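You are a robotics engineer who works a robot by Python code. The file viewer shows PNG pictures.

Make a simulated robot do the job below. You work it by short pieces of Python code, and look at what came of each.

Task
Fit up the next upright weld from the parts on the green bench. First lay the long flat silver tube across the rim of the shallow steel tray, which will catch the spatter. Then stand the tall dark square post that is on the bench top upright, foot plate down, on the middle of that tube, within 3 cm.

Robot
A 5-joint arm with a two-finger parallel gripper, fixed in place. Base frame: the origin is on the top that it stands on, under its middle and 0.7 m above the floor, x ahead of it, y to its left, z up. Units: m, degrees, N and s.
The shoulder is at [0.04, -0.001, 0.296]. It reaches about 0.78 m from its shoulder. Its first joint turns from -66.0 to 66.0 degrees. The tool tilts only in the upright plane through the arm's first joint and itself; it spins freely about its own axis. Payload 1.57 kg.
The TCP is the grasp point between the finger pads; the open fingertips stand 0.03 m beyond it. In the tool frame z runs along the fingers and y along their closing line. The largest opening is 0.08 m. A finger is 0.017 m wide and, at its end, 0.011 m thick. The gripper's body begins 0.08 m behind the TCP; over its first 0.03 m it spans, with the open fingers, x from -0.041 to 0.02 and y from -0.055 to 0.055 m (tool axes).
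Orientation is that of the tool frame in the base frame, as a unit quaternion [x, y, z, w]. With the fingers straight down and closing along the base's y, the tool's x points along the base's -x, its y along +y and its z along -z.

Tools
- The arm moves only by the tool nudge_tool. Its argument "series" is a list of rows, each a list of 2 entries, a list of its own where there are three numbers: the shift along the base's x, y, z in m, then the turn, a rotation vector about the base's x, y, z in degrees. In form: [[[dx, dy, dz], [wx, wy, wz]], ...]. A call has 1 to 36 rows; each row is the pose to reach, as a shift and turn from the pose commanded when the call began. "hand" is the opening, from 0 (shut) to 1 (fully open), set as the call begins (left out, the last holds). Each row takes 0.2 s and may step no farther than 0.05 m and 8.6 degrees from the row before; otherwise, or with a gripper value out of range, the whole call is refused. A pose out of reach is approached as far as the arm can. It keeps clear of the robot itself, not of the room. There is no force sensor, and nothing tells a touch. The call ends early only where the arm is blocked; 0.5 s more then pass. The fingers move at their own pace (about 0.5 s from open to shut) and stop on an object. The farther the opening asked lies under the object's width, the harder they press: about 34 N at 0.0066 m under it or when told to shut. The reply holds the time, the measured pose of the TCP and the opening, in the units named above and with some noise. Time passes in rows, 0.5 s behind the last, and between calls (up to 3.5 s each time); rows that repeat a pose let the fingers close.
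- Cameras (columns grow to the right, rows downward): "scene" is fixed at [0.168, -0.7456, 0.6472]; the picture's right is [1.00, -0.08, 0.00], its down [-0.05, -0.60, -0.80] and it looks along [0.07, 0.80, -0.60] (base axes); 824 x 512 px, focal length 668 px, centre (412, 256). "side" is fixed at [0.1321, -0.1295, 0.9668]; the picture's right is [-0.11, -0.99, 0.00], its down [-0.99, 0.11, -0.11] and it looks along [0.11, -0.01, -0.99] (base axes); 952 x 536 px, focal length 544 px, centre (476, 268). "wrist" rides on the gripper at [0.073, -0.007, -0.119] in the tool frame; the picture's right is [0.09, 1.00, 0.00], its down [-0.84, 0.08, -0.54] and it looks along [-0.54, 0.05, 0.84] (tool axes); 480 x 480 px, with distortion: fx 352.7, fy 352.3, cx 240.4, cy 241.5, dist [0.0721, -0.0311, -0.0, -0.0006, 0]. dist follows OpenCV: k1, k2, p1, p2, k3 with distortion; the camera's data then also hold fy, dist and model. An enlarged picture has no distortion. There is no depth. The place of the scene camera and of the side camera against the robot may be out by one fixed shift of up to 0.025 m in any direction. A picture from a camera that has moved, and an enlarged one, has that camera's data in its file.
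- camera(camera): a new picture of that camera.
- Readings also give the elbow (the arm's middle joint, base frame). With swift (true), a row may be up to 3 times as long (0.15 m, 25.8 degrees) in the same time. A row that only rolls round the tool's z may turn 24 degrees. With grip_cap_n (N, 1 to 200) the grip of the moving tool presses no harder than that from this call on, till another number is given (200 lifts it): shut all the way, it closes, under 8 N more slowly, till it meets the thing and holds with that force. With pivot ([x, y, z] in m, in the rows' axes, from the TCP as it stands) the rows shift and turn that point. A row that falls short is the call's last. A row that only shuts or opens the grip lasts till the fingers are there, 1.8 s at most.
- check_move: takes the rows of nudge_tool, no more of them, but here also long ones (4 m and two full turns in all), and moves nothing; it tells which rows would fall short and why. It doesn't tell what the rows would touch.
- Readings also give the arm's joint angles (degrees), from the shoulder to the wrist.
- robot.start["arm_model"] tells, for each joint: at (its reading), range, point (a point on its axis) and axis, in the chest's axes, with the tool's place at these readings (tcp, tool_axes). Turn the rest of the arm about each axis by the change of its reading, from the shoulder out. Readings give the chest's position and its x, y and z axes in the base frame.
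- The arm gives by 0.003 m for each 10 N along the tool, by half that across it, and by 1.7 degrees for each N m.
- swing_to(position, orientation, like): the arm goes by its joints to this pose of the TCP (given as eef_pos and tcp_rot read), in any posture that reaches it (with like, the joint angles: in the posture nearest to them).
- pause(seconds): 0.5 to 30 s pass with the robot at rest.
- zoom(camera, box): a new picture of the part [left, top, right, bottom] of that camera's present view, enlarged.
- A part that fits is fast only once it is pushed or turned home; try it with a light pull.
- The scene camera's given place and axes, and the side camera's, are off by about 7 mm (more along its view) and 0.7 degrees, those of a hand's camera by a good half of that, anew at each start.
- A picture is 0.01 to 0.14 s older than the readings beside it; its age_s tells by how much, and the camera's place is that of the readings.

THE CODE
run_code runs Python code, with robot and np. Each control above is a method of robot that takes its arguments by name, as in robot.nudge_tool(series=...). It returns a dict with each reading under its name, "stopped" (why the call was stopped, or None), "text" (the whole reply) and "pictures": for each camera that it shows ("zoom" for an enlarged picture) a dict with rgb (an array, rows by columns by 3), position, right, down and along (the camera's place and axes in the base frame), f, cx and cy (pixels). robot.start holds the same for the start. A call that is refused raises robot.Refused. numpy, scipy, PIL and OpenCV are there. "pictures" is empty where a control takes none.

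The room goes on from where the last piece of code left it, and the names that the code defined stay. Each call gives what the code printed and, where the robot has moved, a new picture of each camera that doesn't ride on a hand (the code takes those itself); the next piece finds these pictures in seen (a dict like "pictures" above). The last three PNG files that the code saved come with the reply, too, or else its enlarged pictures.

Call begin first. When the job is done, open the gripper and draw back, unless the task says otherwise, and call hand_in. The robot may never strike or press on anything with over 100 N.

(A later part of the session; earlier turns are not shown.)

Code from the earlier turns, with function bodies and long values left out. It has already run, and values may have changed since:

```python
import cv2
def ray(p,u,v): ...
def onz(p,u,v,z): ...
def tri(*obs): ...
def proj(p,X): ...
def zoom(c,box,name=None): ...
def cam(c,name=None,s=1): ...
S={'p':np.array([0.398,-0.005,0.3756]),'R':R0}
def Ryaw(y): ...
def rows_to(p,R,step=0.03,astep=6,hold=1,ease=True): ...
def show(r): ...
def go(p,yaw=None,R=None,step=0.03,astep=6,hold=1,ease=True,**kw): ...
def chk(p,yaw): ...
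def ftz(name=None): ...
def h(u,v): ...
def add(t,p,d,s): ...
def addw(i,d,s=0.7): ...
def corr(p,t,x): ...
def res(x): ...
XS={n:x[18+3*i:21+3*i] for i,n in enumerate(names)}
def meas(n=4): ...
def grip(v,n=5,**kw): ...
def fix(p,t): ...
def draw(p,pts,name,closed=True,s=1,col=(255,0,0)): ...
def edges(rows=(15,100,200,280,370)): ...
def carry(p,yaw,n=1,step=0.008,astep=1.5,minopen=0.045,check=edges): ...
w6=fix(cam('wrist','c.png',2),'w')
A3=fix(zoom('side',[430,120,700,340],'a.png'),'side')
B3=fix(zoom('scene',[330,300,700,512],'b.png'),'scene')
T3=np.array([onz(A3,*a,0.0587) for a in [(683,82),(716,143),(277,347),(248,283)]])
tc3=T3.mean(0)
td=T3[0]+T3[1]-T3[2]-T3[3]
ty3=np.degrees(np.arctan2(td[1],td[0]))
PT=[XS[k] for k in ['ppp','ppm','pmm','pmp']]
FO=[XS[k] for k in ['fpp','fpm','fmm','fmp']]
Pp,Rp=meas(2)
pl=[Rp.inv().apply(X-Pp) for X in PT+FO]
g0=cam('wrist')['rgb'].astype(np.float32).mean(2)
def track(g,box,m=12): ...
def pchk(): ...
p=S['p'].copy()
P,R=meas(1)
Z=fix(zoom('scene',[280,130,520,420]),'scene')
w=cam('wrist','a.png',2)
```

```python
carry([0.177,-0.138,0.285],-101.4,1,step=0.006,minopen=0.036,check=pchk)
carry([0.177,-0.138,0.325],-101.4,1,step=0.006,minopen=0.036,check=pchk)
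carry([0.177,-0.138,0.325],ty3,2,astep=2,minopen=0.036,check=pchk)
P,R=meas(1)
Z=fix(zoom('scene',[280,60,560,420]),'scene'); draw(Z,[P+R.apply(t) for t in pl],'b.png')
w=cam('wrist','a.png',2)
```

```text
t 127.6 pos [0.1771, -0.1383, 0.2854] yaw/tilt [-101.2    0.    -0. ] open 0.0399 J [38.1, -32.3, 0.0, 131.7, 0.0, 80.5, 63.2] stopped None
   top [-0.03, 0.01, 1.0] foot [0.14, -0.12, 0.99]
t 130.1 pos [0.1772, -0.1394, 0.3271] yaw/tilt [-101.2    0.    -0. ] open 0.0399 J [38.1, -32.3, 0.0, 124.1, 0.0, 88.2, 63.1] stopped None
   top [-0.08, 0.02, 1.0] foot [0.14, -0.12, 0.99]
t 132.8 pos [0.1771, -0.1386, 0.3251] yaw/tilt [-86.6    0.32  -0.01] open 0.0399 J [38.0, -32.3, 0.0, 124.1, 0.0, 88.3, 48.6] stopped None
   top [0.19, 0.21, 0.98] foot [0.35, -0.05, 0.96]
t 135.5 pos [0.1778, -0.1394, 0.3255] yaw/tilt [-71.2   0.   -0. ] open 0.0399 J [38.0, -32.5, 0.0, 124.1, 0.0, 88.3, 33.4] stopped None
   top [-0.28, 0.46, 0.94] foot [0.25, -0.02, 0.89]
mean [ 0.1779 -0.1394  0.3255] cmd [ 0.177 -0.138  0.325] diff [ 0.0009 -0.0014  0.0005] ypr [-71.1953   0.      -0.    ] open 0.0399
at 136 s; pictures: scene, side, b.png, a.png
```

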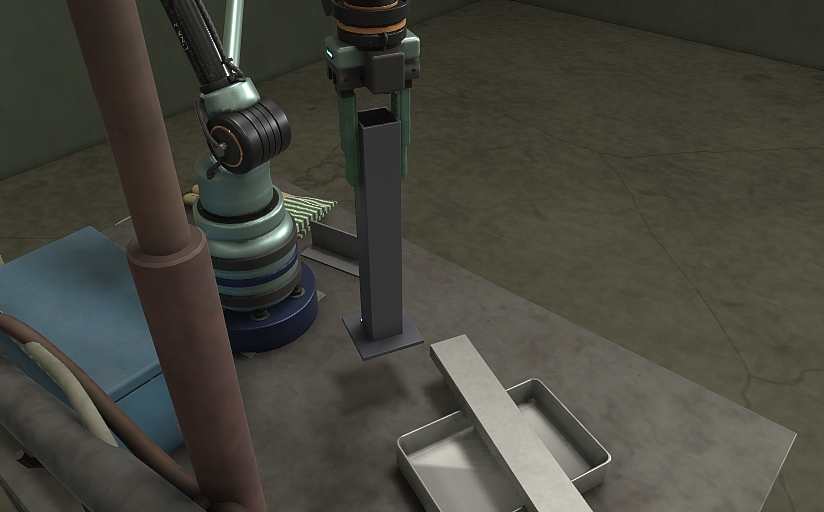

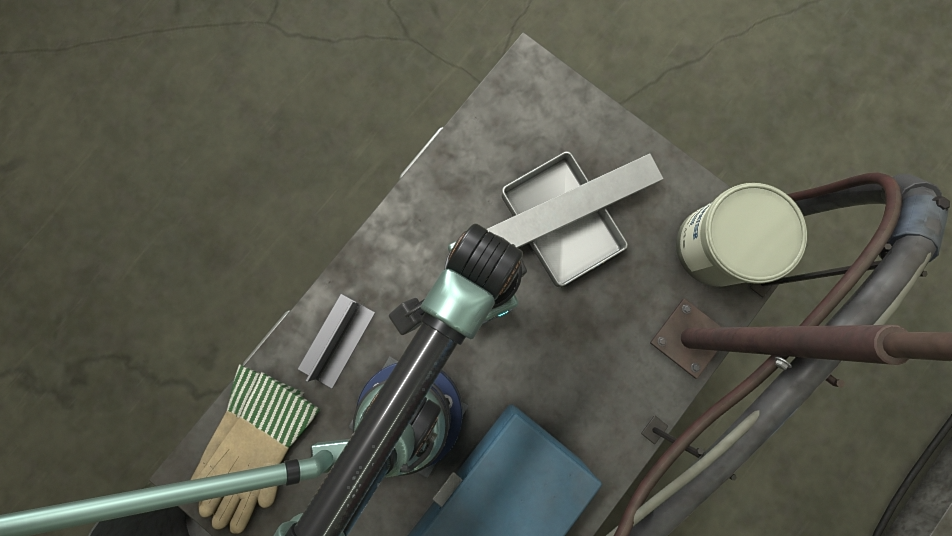

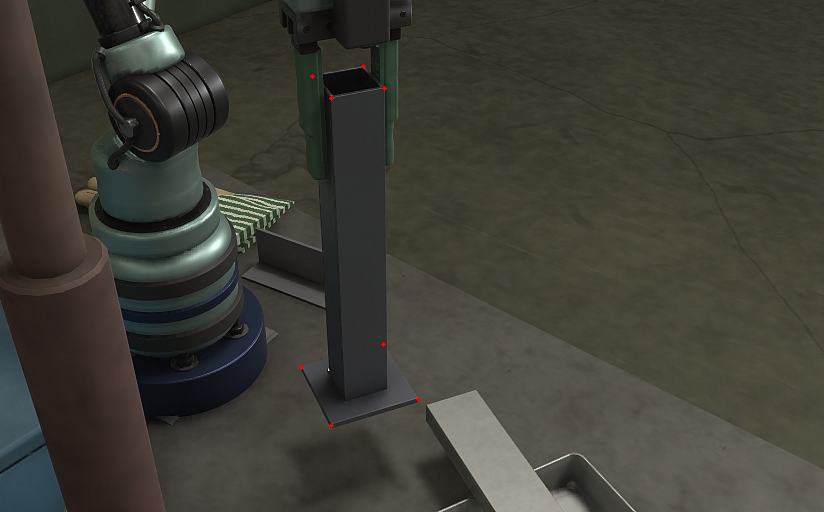

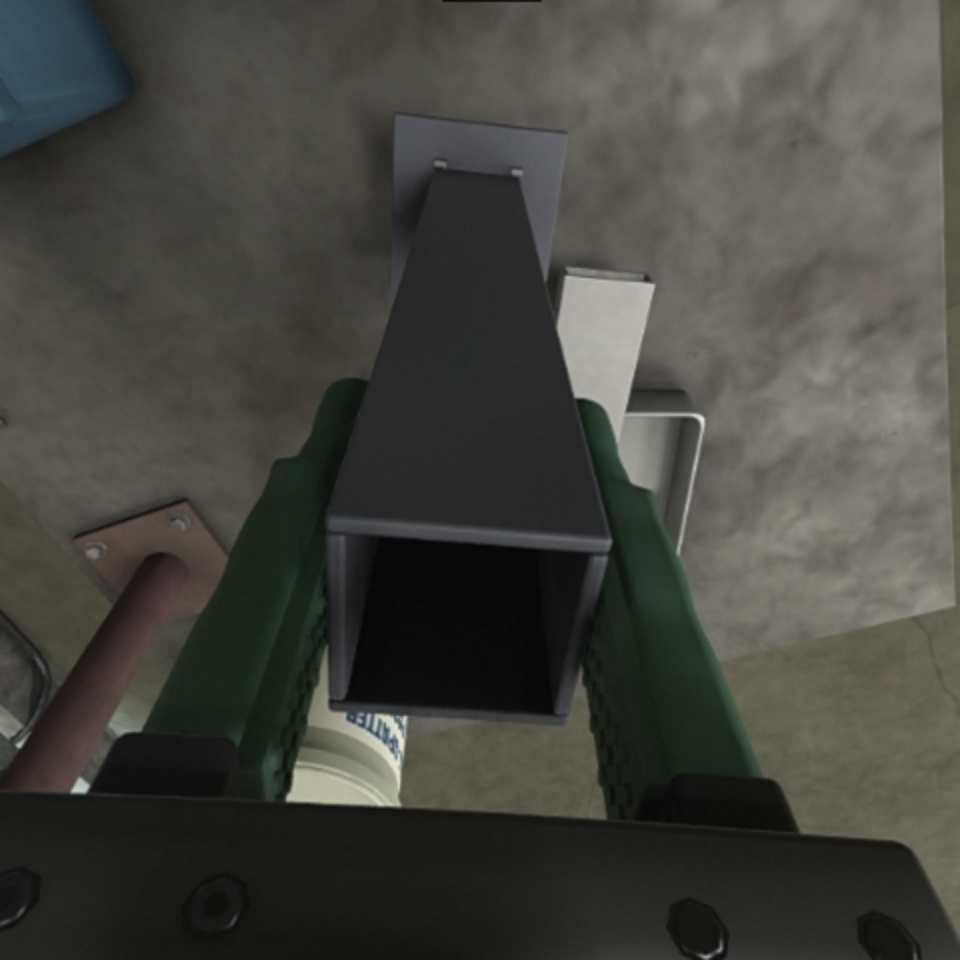

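```python
carry([tc3[0]-0.0005,tc3[1]+0.001,0.326],ty3,4,step=0.008,minopen=0.036,check=pchk)
P,R=meas(2)
F=np.array([P+R.apply(t) for t in pl]); print('foot',F[4:].mean(0),'top',F[:4].mean(0),'target',tc3)
Z=fix(zoom('scene',[400,330,660,512]),'scene'); draw(Z,list(F)+list(T3),'b.png')
w=fix(cam('wrist'),'w'); draw(w,list(F)+list(T3),'a.png',s=2)
```

```text
t 138.5 pos [0.2112, -0.1793, 0.326] yaw/tilt [-71.2   -0.03  -0.16] open 0.0399 J [40.3, -20.1, 0.0, 115.6, 0.0, 84.4, 31.0] stopped None
   top [-0.19, 0.42, 0.95] foot [0.25, -0.03, 0.9]
t 141.0 pos [0.2462, -0.2212, 0.3268] yaw/tilt [-71.36   0.07  -0.09] open 0.0399 J [42.0, -8.1, 0.0, 105.1, 0.0, 82.9, 29.4] stopped None
   top [-0.13, 0.4, 0.96] foot [0.25, -0.05, 0.91]
t 143.6 pos [0.2786, -0.2617, 0.3261] yaw/tilt [-71.36   0.    -0.  ] open 0.0399 J [43.1, 3.6, 0.0, 92.8, 0.0, 83.6, 28.2] stopped None
   top [-0.11, 0.39, 0.96] foot [0.21, -0.1, 0.93]
t 146.1 pos [0.3143, -0.3033, 0.3275] yaw/tilt [-71.36   0.    -0.  ] open 0.0399 J [44.0, 15.8, 0.0, 77.9, 0.0, 86.2, 27.4] stopped None
   top [-0.07, 0.37, 0.96] foot [0.23, -0.13, 0.95]
mean [ 0.3142 -0.3032  0.3276] cmd [ 0.3139 -0.3028  0.326 ] diff [ 0.0003 -0.0004  0.0016] ypr [-71.3552   0.      -0.    ] open 0.0399
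foot [ 0.3135 -0.3029  0.0828] top [ 0.3132 -0.3027  0.3681] target [ 0.3144 -0.3038  0.0587]
at 147 s; pictures: scene, side, b.png, a.png
```

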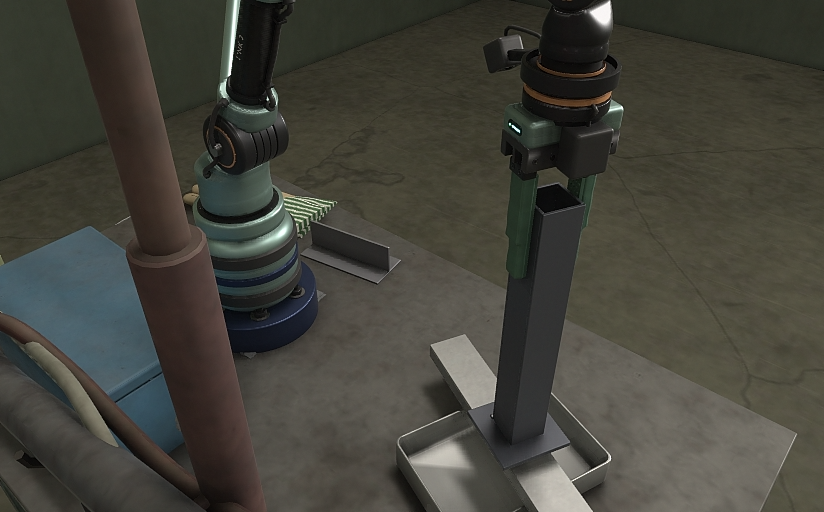

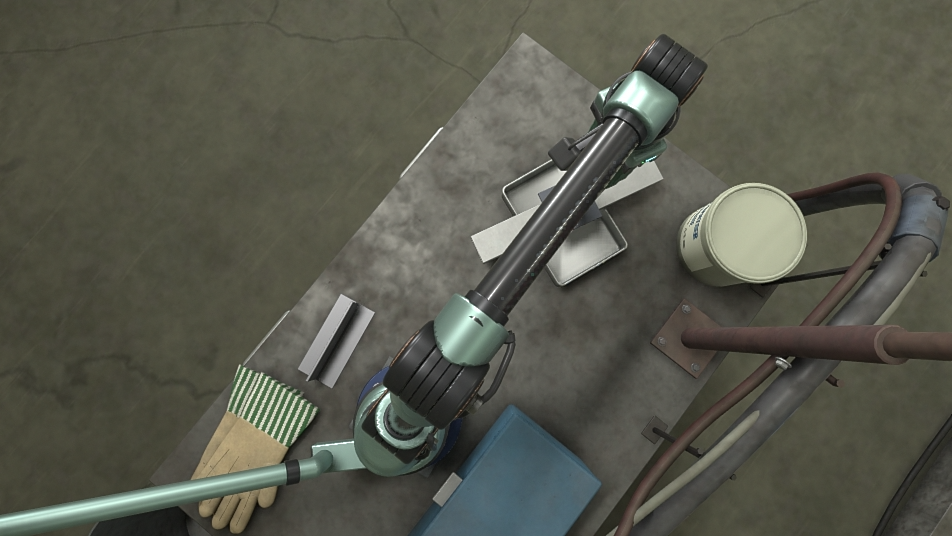

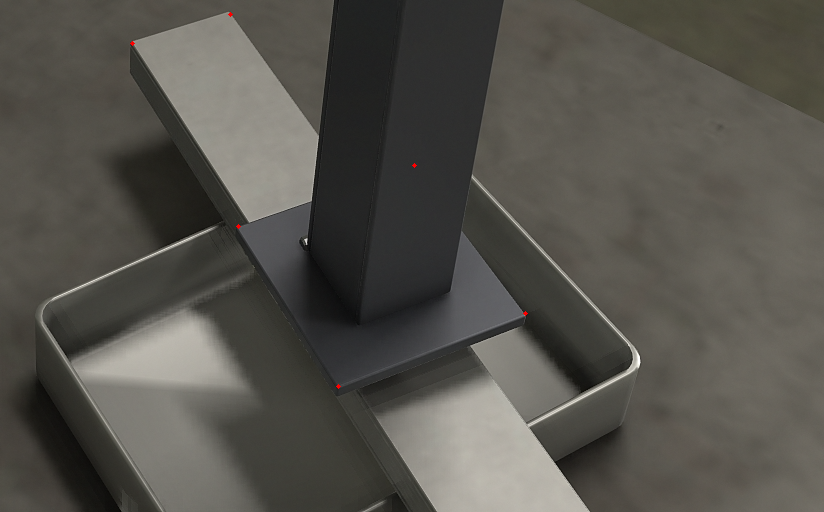

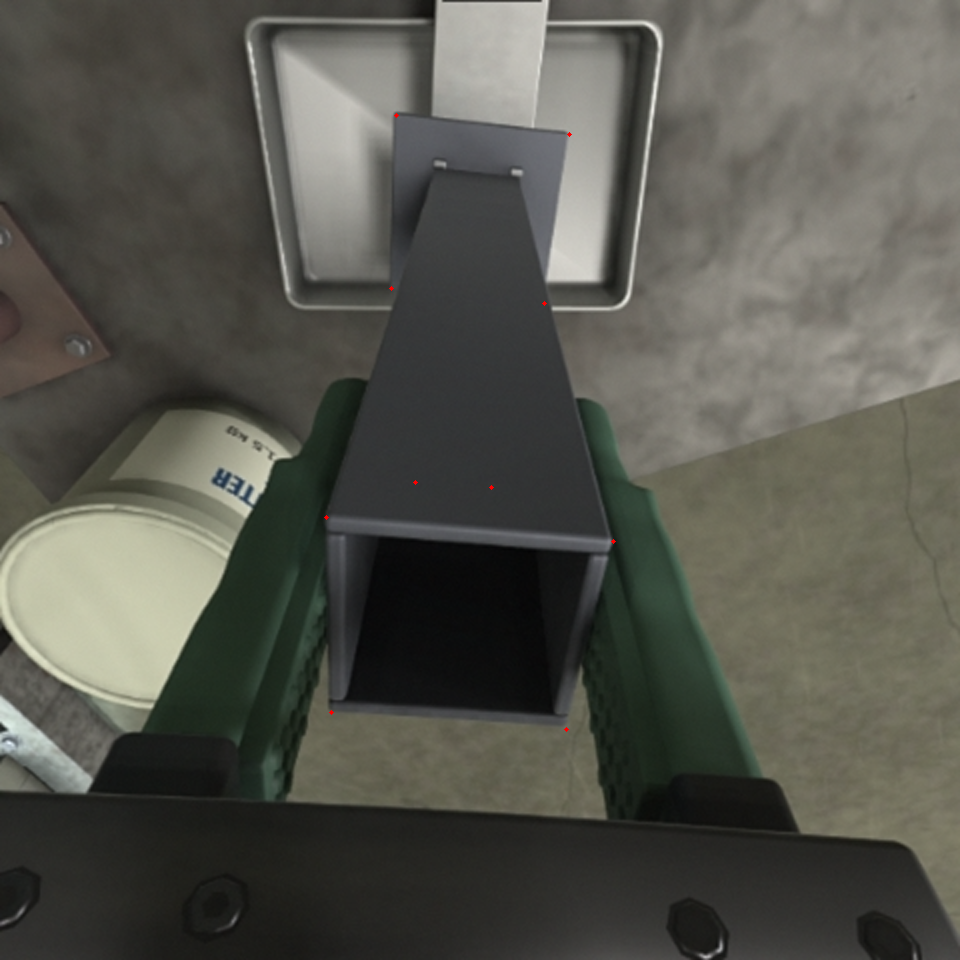

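```python
xy=[0.3143,-0.3032]
last=None
for z in (0.313,0.310,0.3085,0.307,0.306,0.305):
    r=go(xy+[z],step=0.003)
    P,R=meas(1); pchk()
    if last is not None and z<0.3086 and last-P[2]<0.0004: break
    last=P[2]
Z=fix(zoom('scene',[400,330,660,512]),'scene'); draw(Z,list(T3),'b.png')
w=cam('wrist','a.png',2)
```

```text
t 148.8 pos [0.3134, -0.3037, 0.3141] yaw/tilt [-71.36   0.    -0.  ] open 0.0399 J [44.1, 15.9, 0.0, 80.1, 0.0, 84.0, 27.3] stopped None
mean [ 0.3135 -0.3038  0.3144] cmd [ 0.3143 -0.3032  0.313 ] diff [-0.0008 -0.0006  0.0014] ypr [-71.3552   0.      -0.    ] open 0.0399
   top [-0.07, 0.37, 0.96] foot [0.23, -0.14, 0.94]
t 150.1 pos [0.3152, -0.3043, 0.3115] yaw/tilt [-71.36   0.    -0.  ] open 0.0399 J [44.1, 16.0, 0.0, 80.6, 0.0, 83.4, 27.3] stopped None
mean [ 0.3152 -0.3043  0.3117] cmd [ 0.3143 -0.3032  0.31  ] diff [ 0.0009 -0.0011  0.0017] ypr [-71.3552   0.      -0.    ] open 0.0399
   top [-0.07, 0.36, 0.96] foot [0.22, -0.13, 0.95]
t 151.1 pos [0.3136, -0.3047, 0.3105] yaw/tilt [-71.36   0.    -0.  ] open 0.0399 J [44.1, 16.0, 0.0, 80.8, 0.0, 83.2, 27.3] stopped None
mean [ 0.3136 -0.3047  0.3105] cmd [ 0.3143 -0.3032  0.3085] diff [-0.0007 -0.0015  0.002 ] ypr [-71.3552   0.      -0.    ] open 0.0399
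   top [-0.06, 0.36, 0.96] foot [0.22, -0.14, 0.94]
t 152.1 pos [0.3137, -0.3048, 0.3104] yaw/tilt [-71.36   0.    -0.  ] open 0.0399 J [44.1, 16.0, 0.0, 80.7, 0.0, 83.2, 27.3] stopped None
mean [ 0.3137 -0.3048  0.3104] cmd [ 0.3143 -0.3032  0.307 ] diff [-0.0006 -0.0016  0.0034] ypr [-71.3552   0.      -0.    ] open 0.0399
   top [-0.07, 0.36, 0.96] foot [0.23, -0.14, 0.94]
at 153 s; pictures: scene, side, b.png, a.png
```

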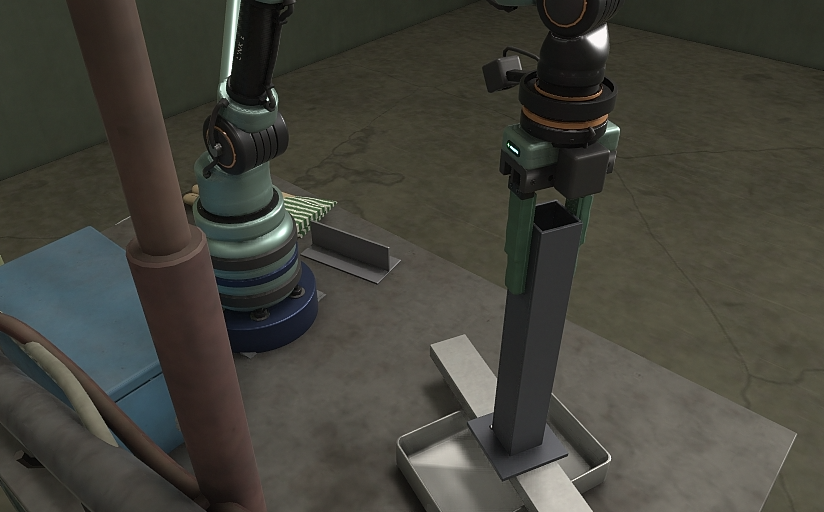

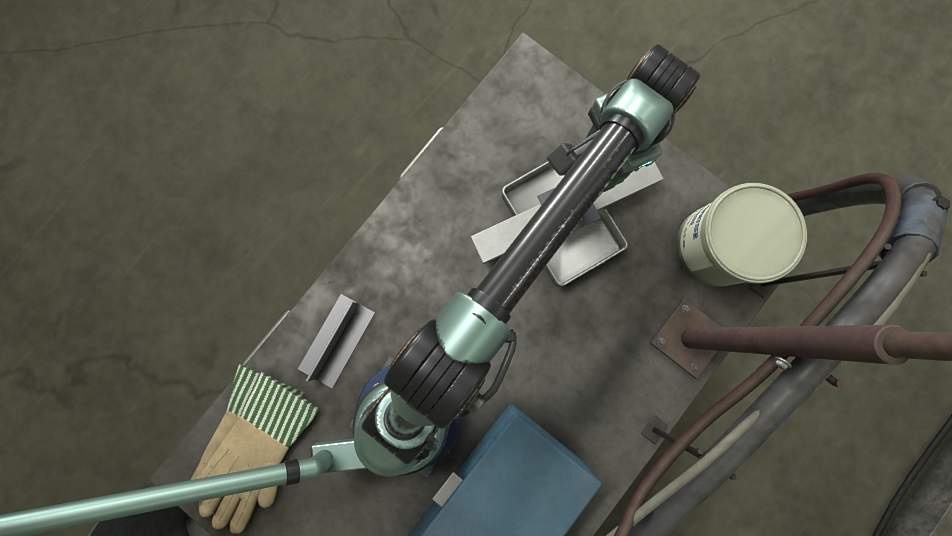

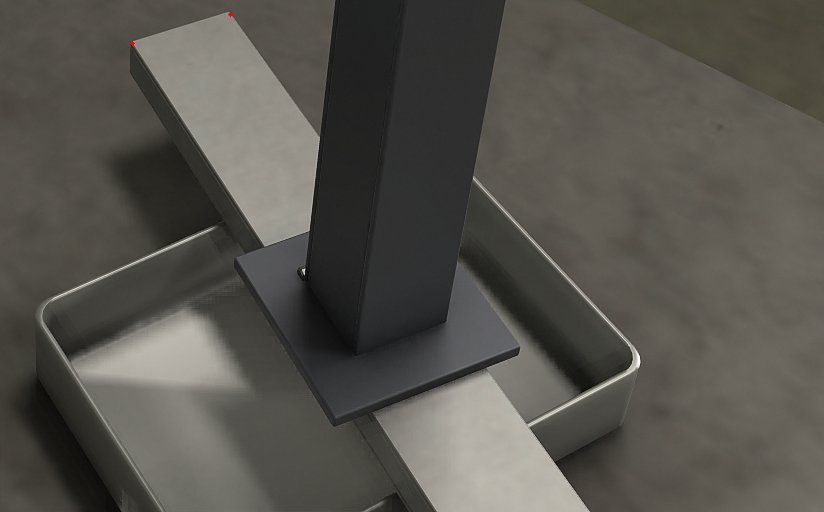

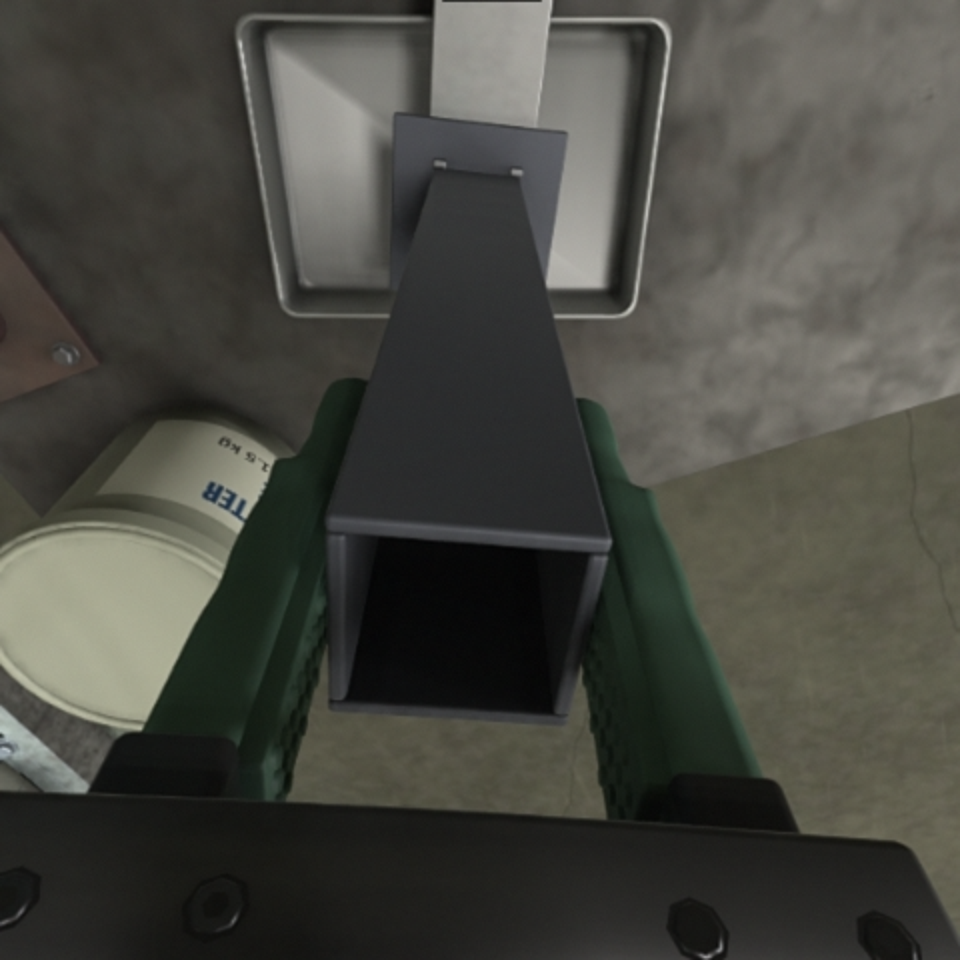

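```python
r=grip(0.58,6); pchk()
show(robot.pause(seconds=2)); pchk()
r=grip(1.0,4); pchk()
w=cam('wrist','a.png',2)
chk([0.3143,-0.3032,0.42],ty3)
```

```text
t 154.2 pos [0.3145, -0.3037, 0.3083] yaw/tilt [-71.45   0.    -0.  ] open 0.0459 J [44.1, 16.1, 0.0, 81.0, 0.0, 82.9, 27.3] stopped None
   top [-0.08, 3.39, 0.96] foot [0.12, -0.12, 0.95]
t 156.2 pos [0.3145, -0.3037, 0.3083] yaw/tilt [-71.29   0.    -0.  ] open 0.0459 J [44.1, 16.1, 0.0, 81.0, 0.0, 82.9, 27.3] stopped None
   top [-0.05, 3.38, 0.96] foot [0.1, -0.11, 0.95]
t 157.6 pos [0.3145, -0.3037, 0.3083] yaw/tilt [-71.29   0.    -0.  ] open 0.0799 J [44.1, 16.1, 0.0, 81.0, 0.0, 82.9, 27.3] stopped None
   top [-0.32, 3.47, 0.95] foot [0.12, -0.13, 0.95]
[0.3143, -0.3032, 0.42] -71.28068135229097 every row is in reach
at 158 s; pictures: scene, side, a.png
```

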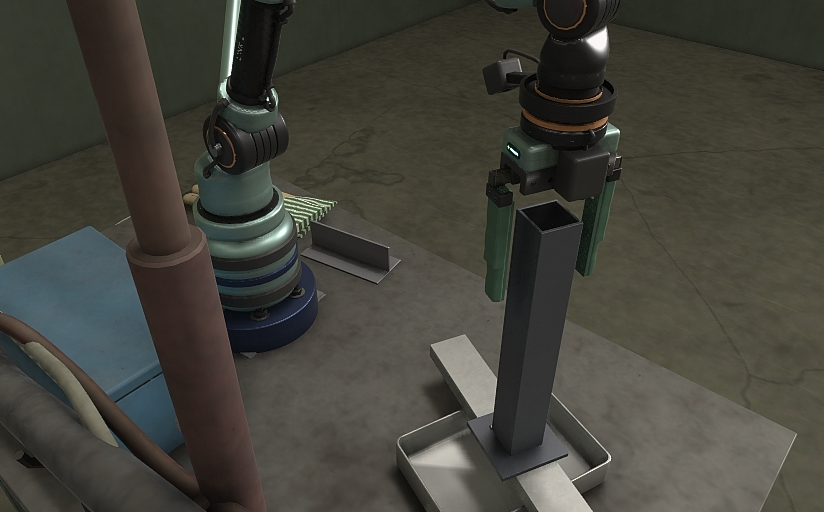

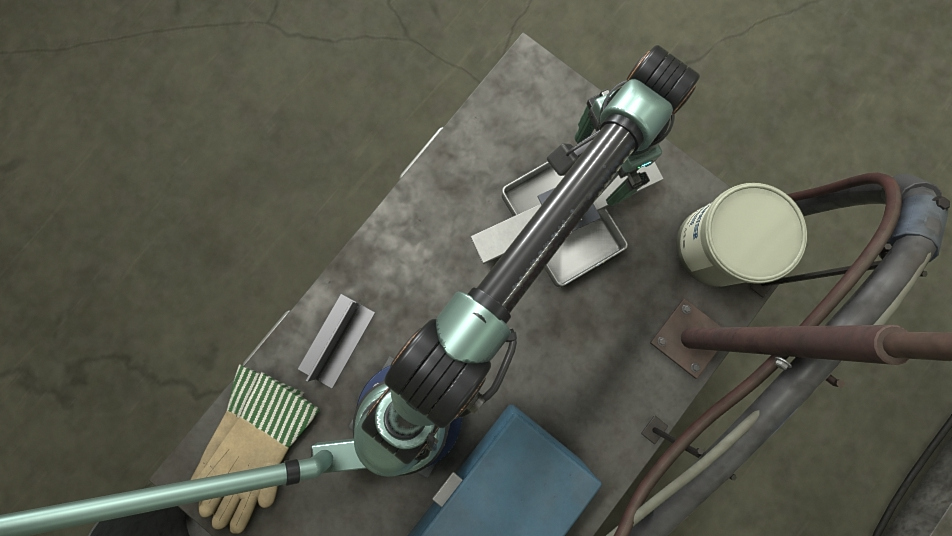

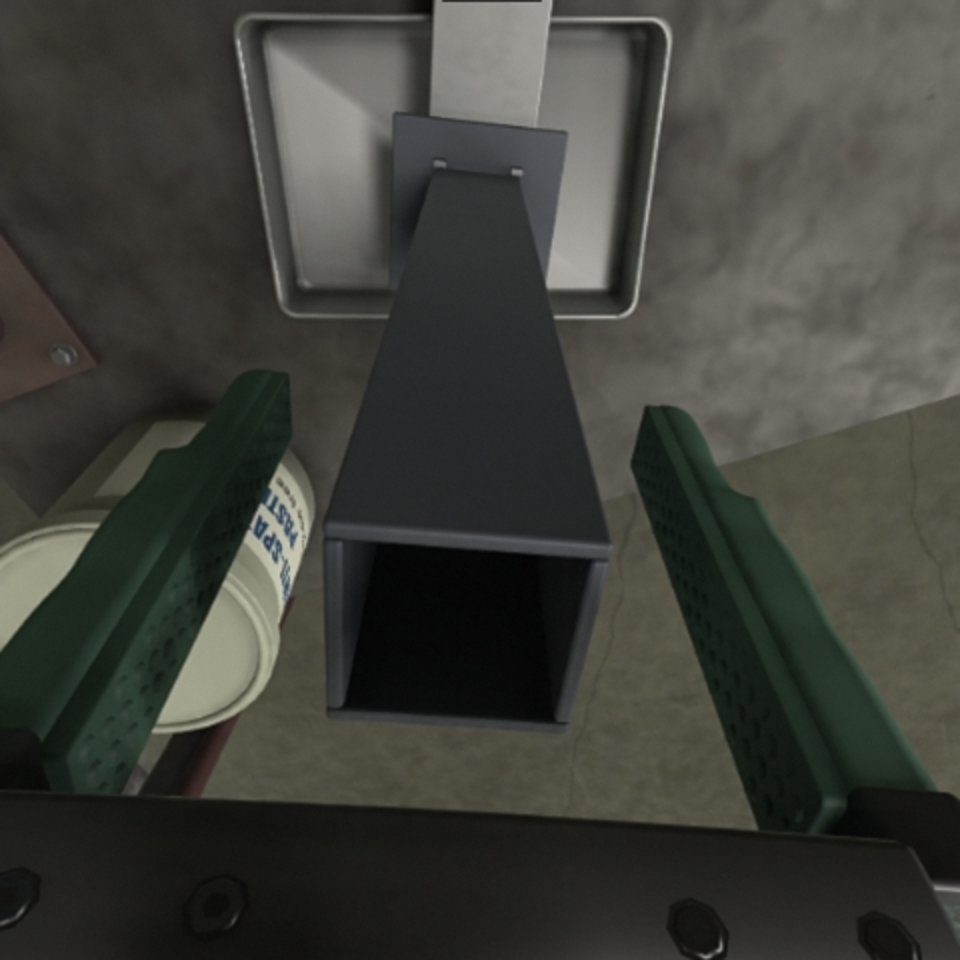

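```python
r=go([0.3143,-0.3032,0.425],ty3,step=0.012)
assert r['eef_pos'][2]>0.41 and not r['stopped']
r=go([0.39,-0.02,0.425],-20,step=0.025)
show(robot.pause(seconds=5))
A4=fix(zoom('side',[430,100,720,340],'a.png'),'side'); B4=fix(zoom('scene',[380,180,700,512],'b.png'),'scene')
```

```text
t 161.0 pos [0.315, -0.3044, 0.4259] yaw/tilt [-71.36   0.    -0.  ] open 0.0799 J [44.0, 21.4, 0.0, 51.0, 0.0, 107.5, 27.3] stopped None
t 165.0 pos [0.3905, -0.0199, 0.4261] yaw/tilt [-19.92  -0.02   0.11] open 0.0799 J [2.8, 8.7, 0.0, 67.9, 0.0, 103.4, 17.0] stopped None
t 170.0 pos [0.3905, -0.0201, 0.4261] yaw/tilt [-19.92  -0.02   0.11] open 0.0799 J [2.9, 8.7, 0.0, 67.9, 0.0, 103.4, 17.0] stopped None
at 170 s; pictures: scene, side, a.png, b.png
```

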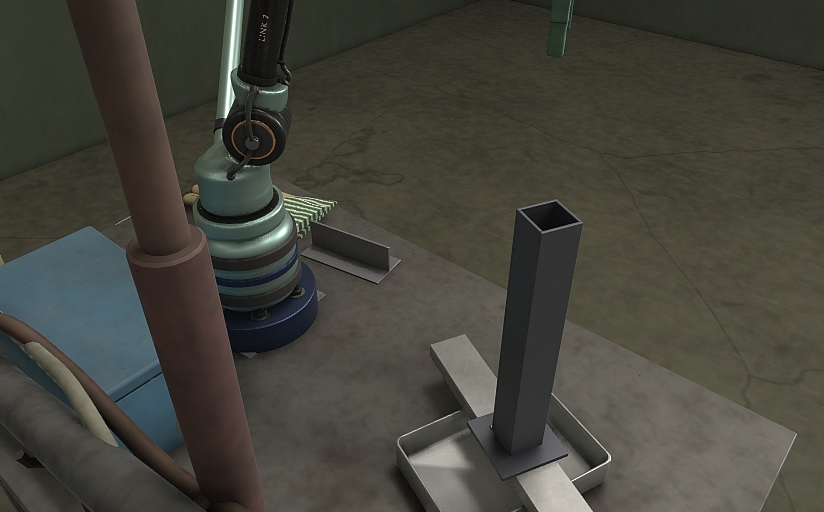

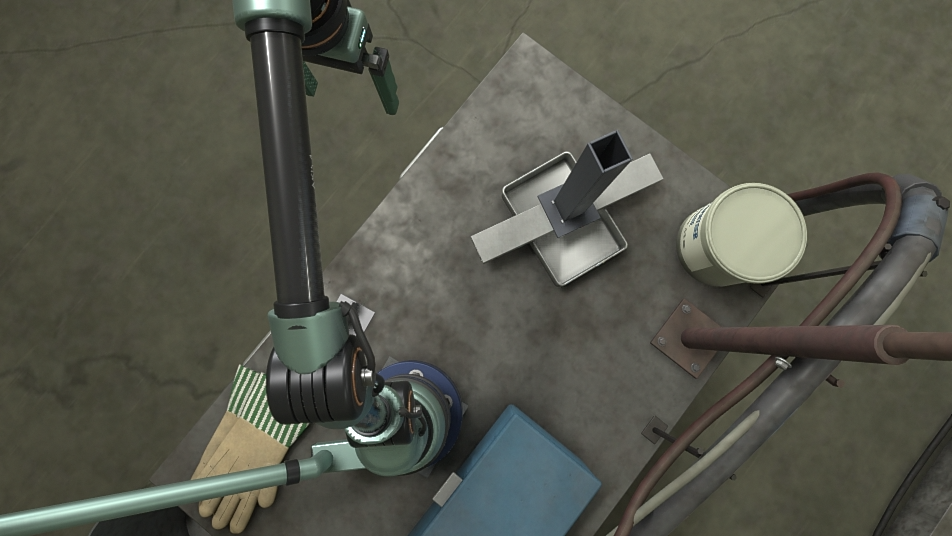

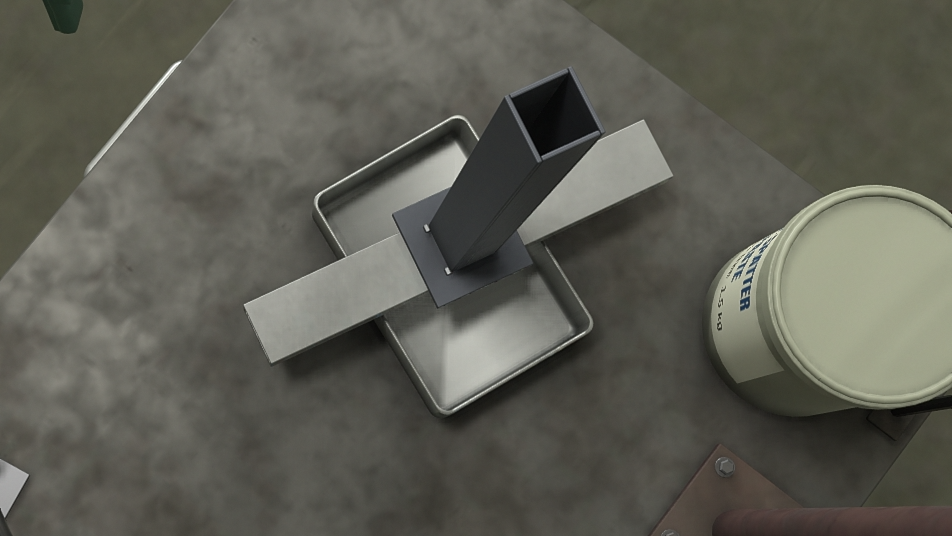

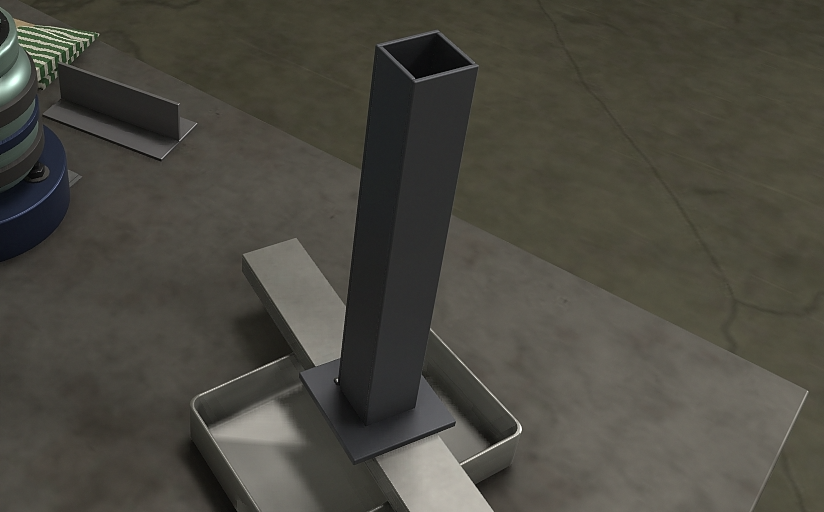

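```python
tp=np.array([tri((A4,*a),(B4,*b))[0] for a,b in [((506,96),(438,31)),((571,67),(478,66)),((605,134),(415,83)),((540,162),(376,46))]])
f1=onz(A4,392,215,0.064);f2=onz(A4,532,262,0.064); fc=(f1+f2)/2
T4=np.array([onz(A4,*a,0.0587) for a in [(643,120),(673,175),(272,364),(245,304)]])
print('top',tp.mean(0),'foot',fc,'tube mid',T4.mean(0))
print('offset mm',1000*np.linalg.norm((fc-T4.mean(0))[:2]),'lean deg',np.degrees(np.arctan2(np.linalg.norm((tp.mean(0)-fc)[:2]),tp.mean(0)[2]-fc[2])))
print('tray corners now',onz(A4,316,203,0.04),onz(A4,592,325,0.04),'before',XS['rL'],XS['rR'])
```

```text
top [ 0.3135 -0.3044  0.35  ] foot [ 0.3141 -0.3042  0.064 ] tube mid [ 0.3143 -0.3038  0.0587]
offset mm 0.49715998787814025 lean deg 0.11137265759134707
tray corners now [ 0.3597 -0.1998  0.04  ] [ 0.2406 -0.3997  0.04  ] before [ 0.3624 -0.1995  0.0401] [ 0.2387 -0.3996  0.0401]
at 170 s; pictures: none, as the robot has not moved
```

Request:
hand_in()

```text
Handed in.
```

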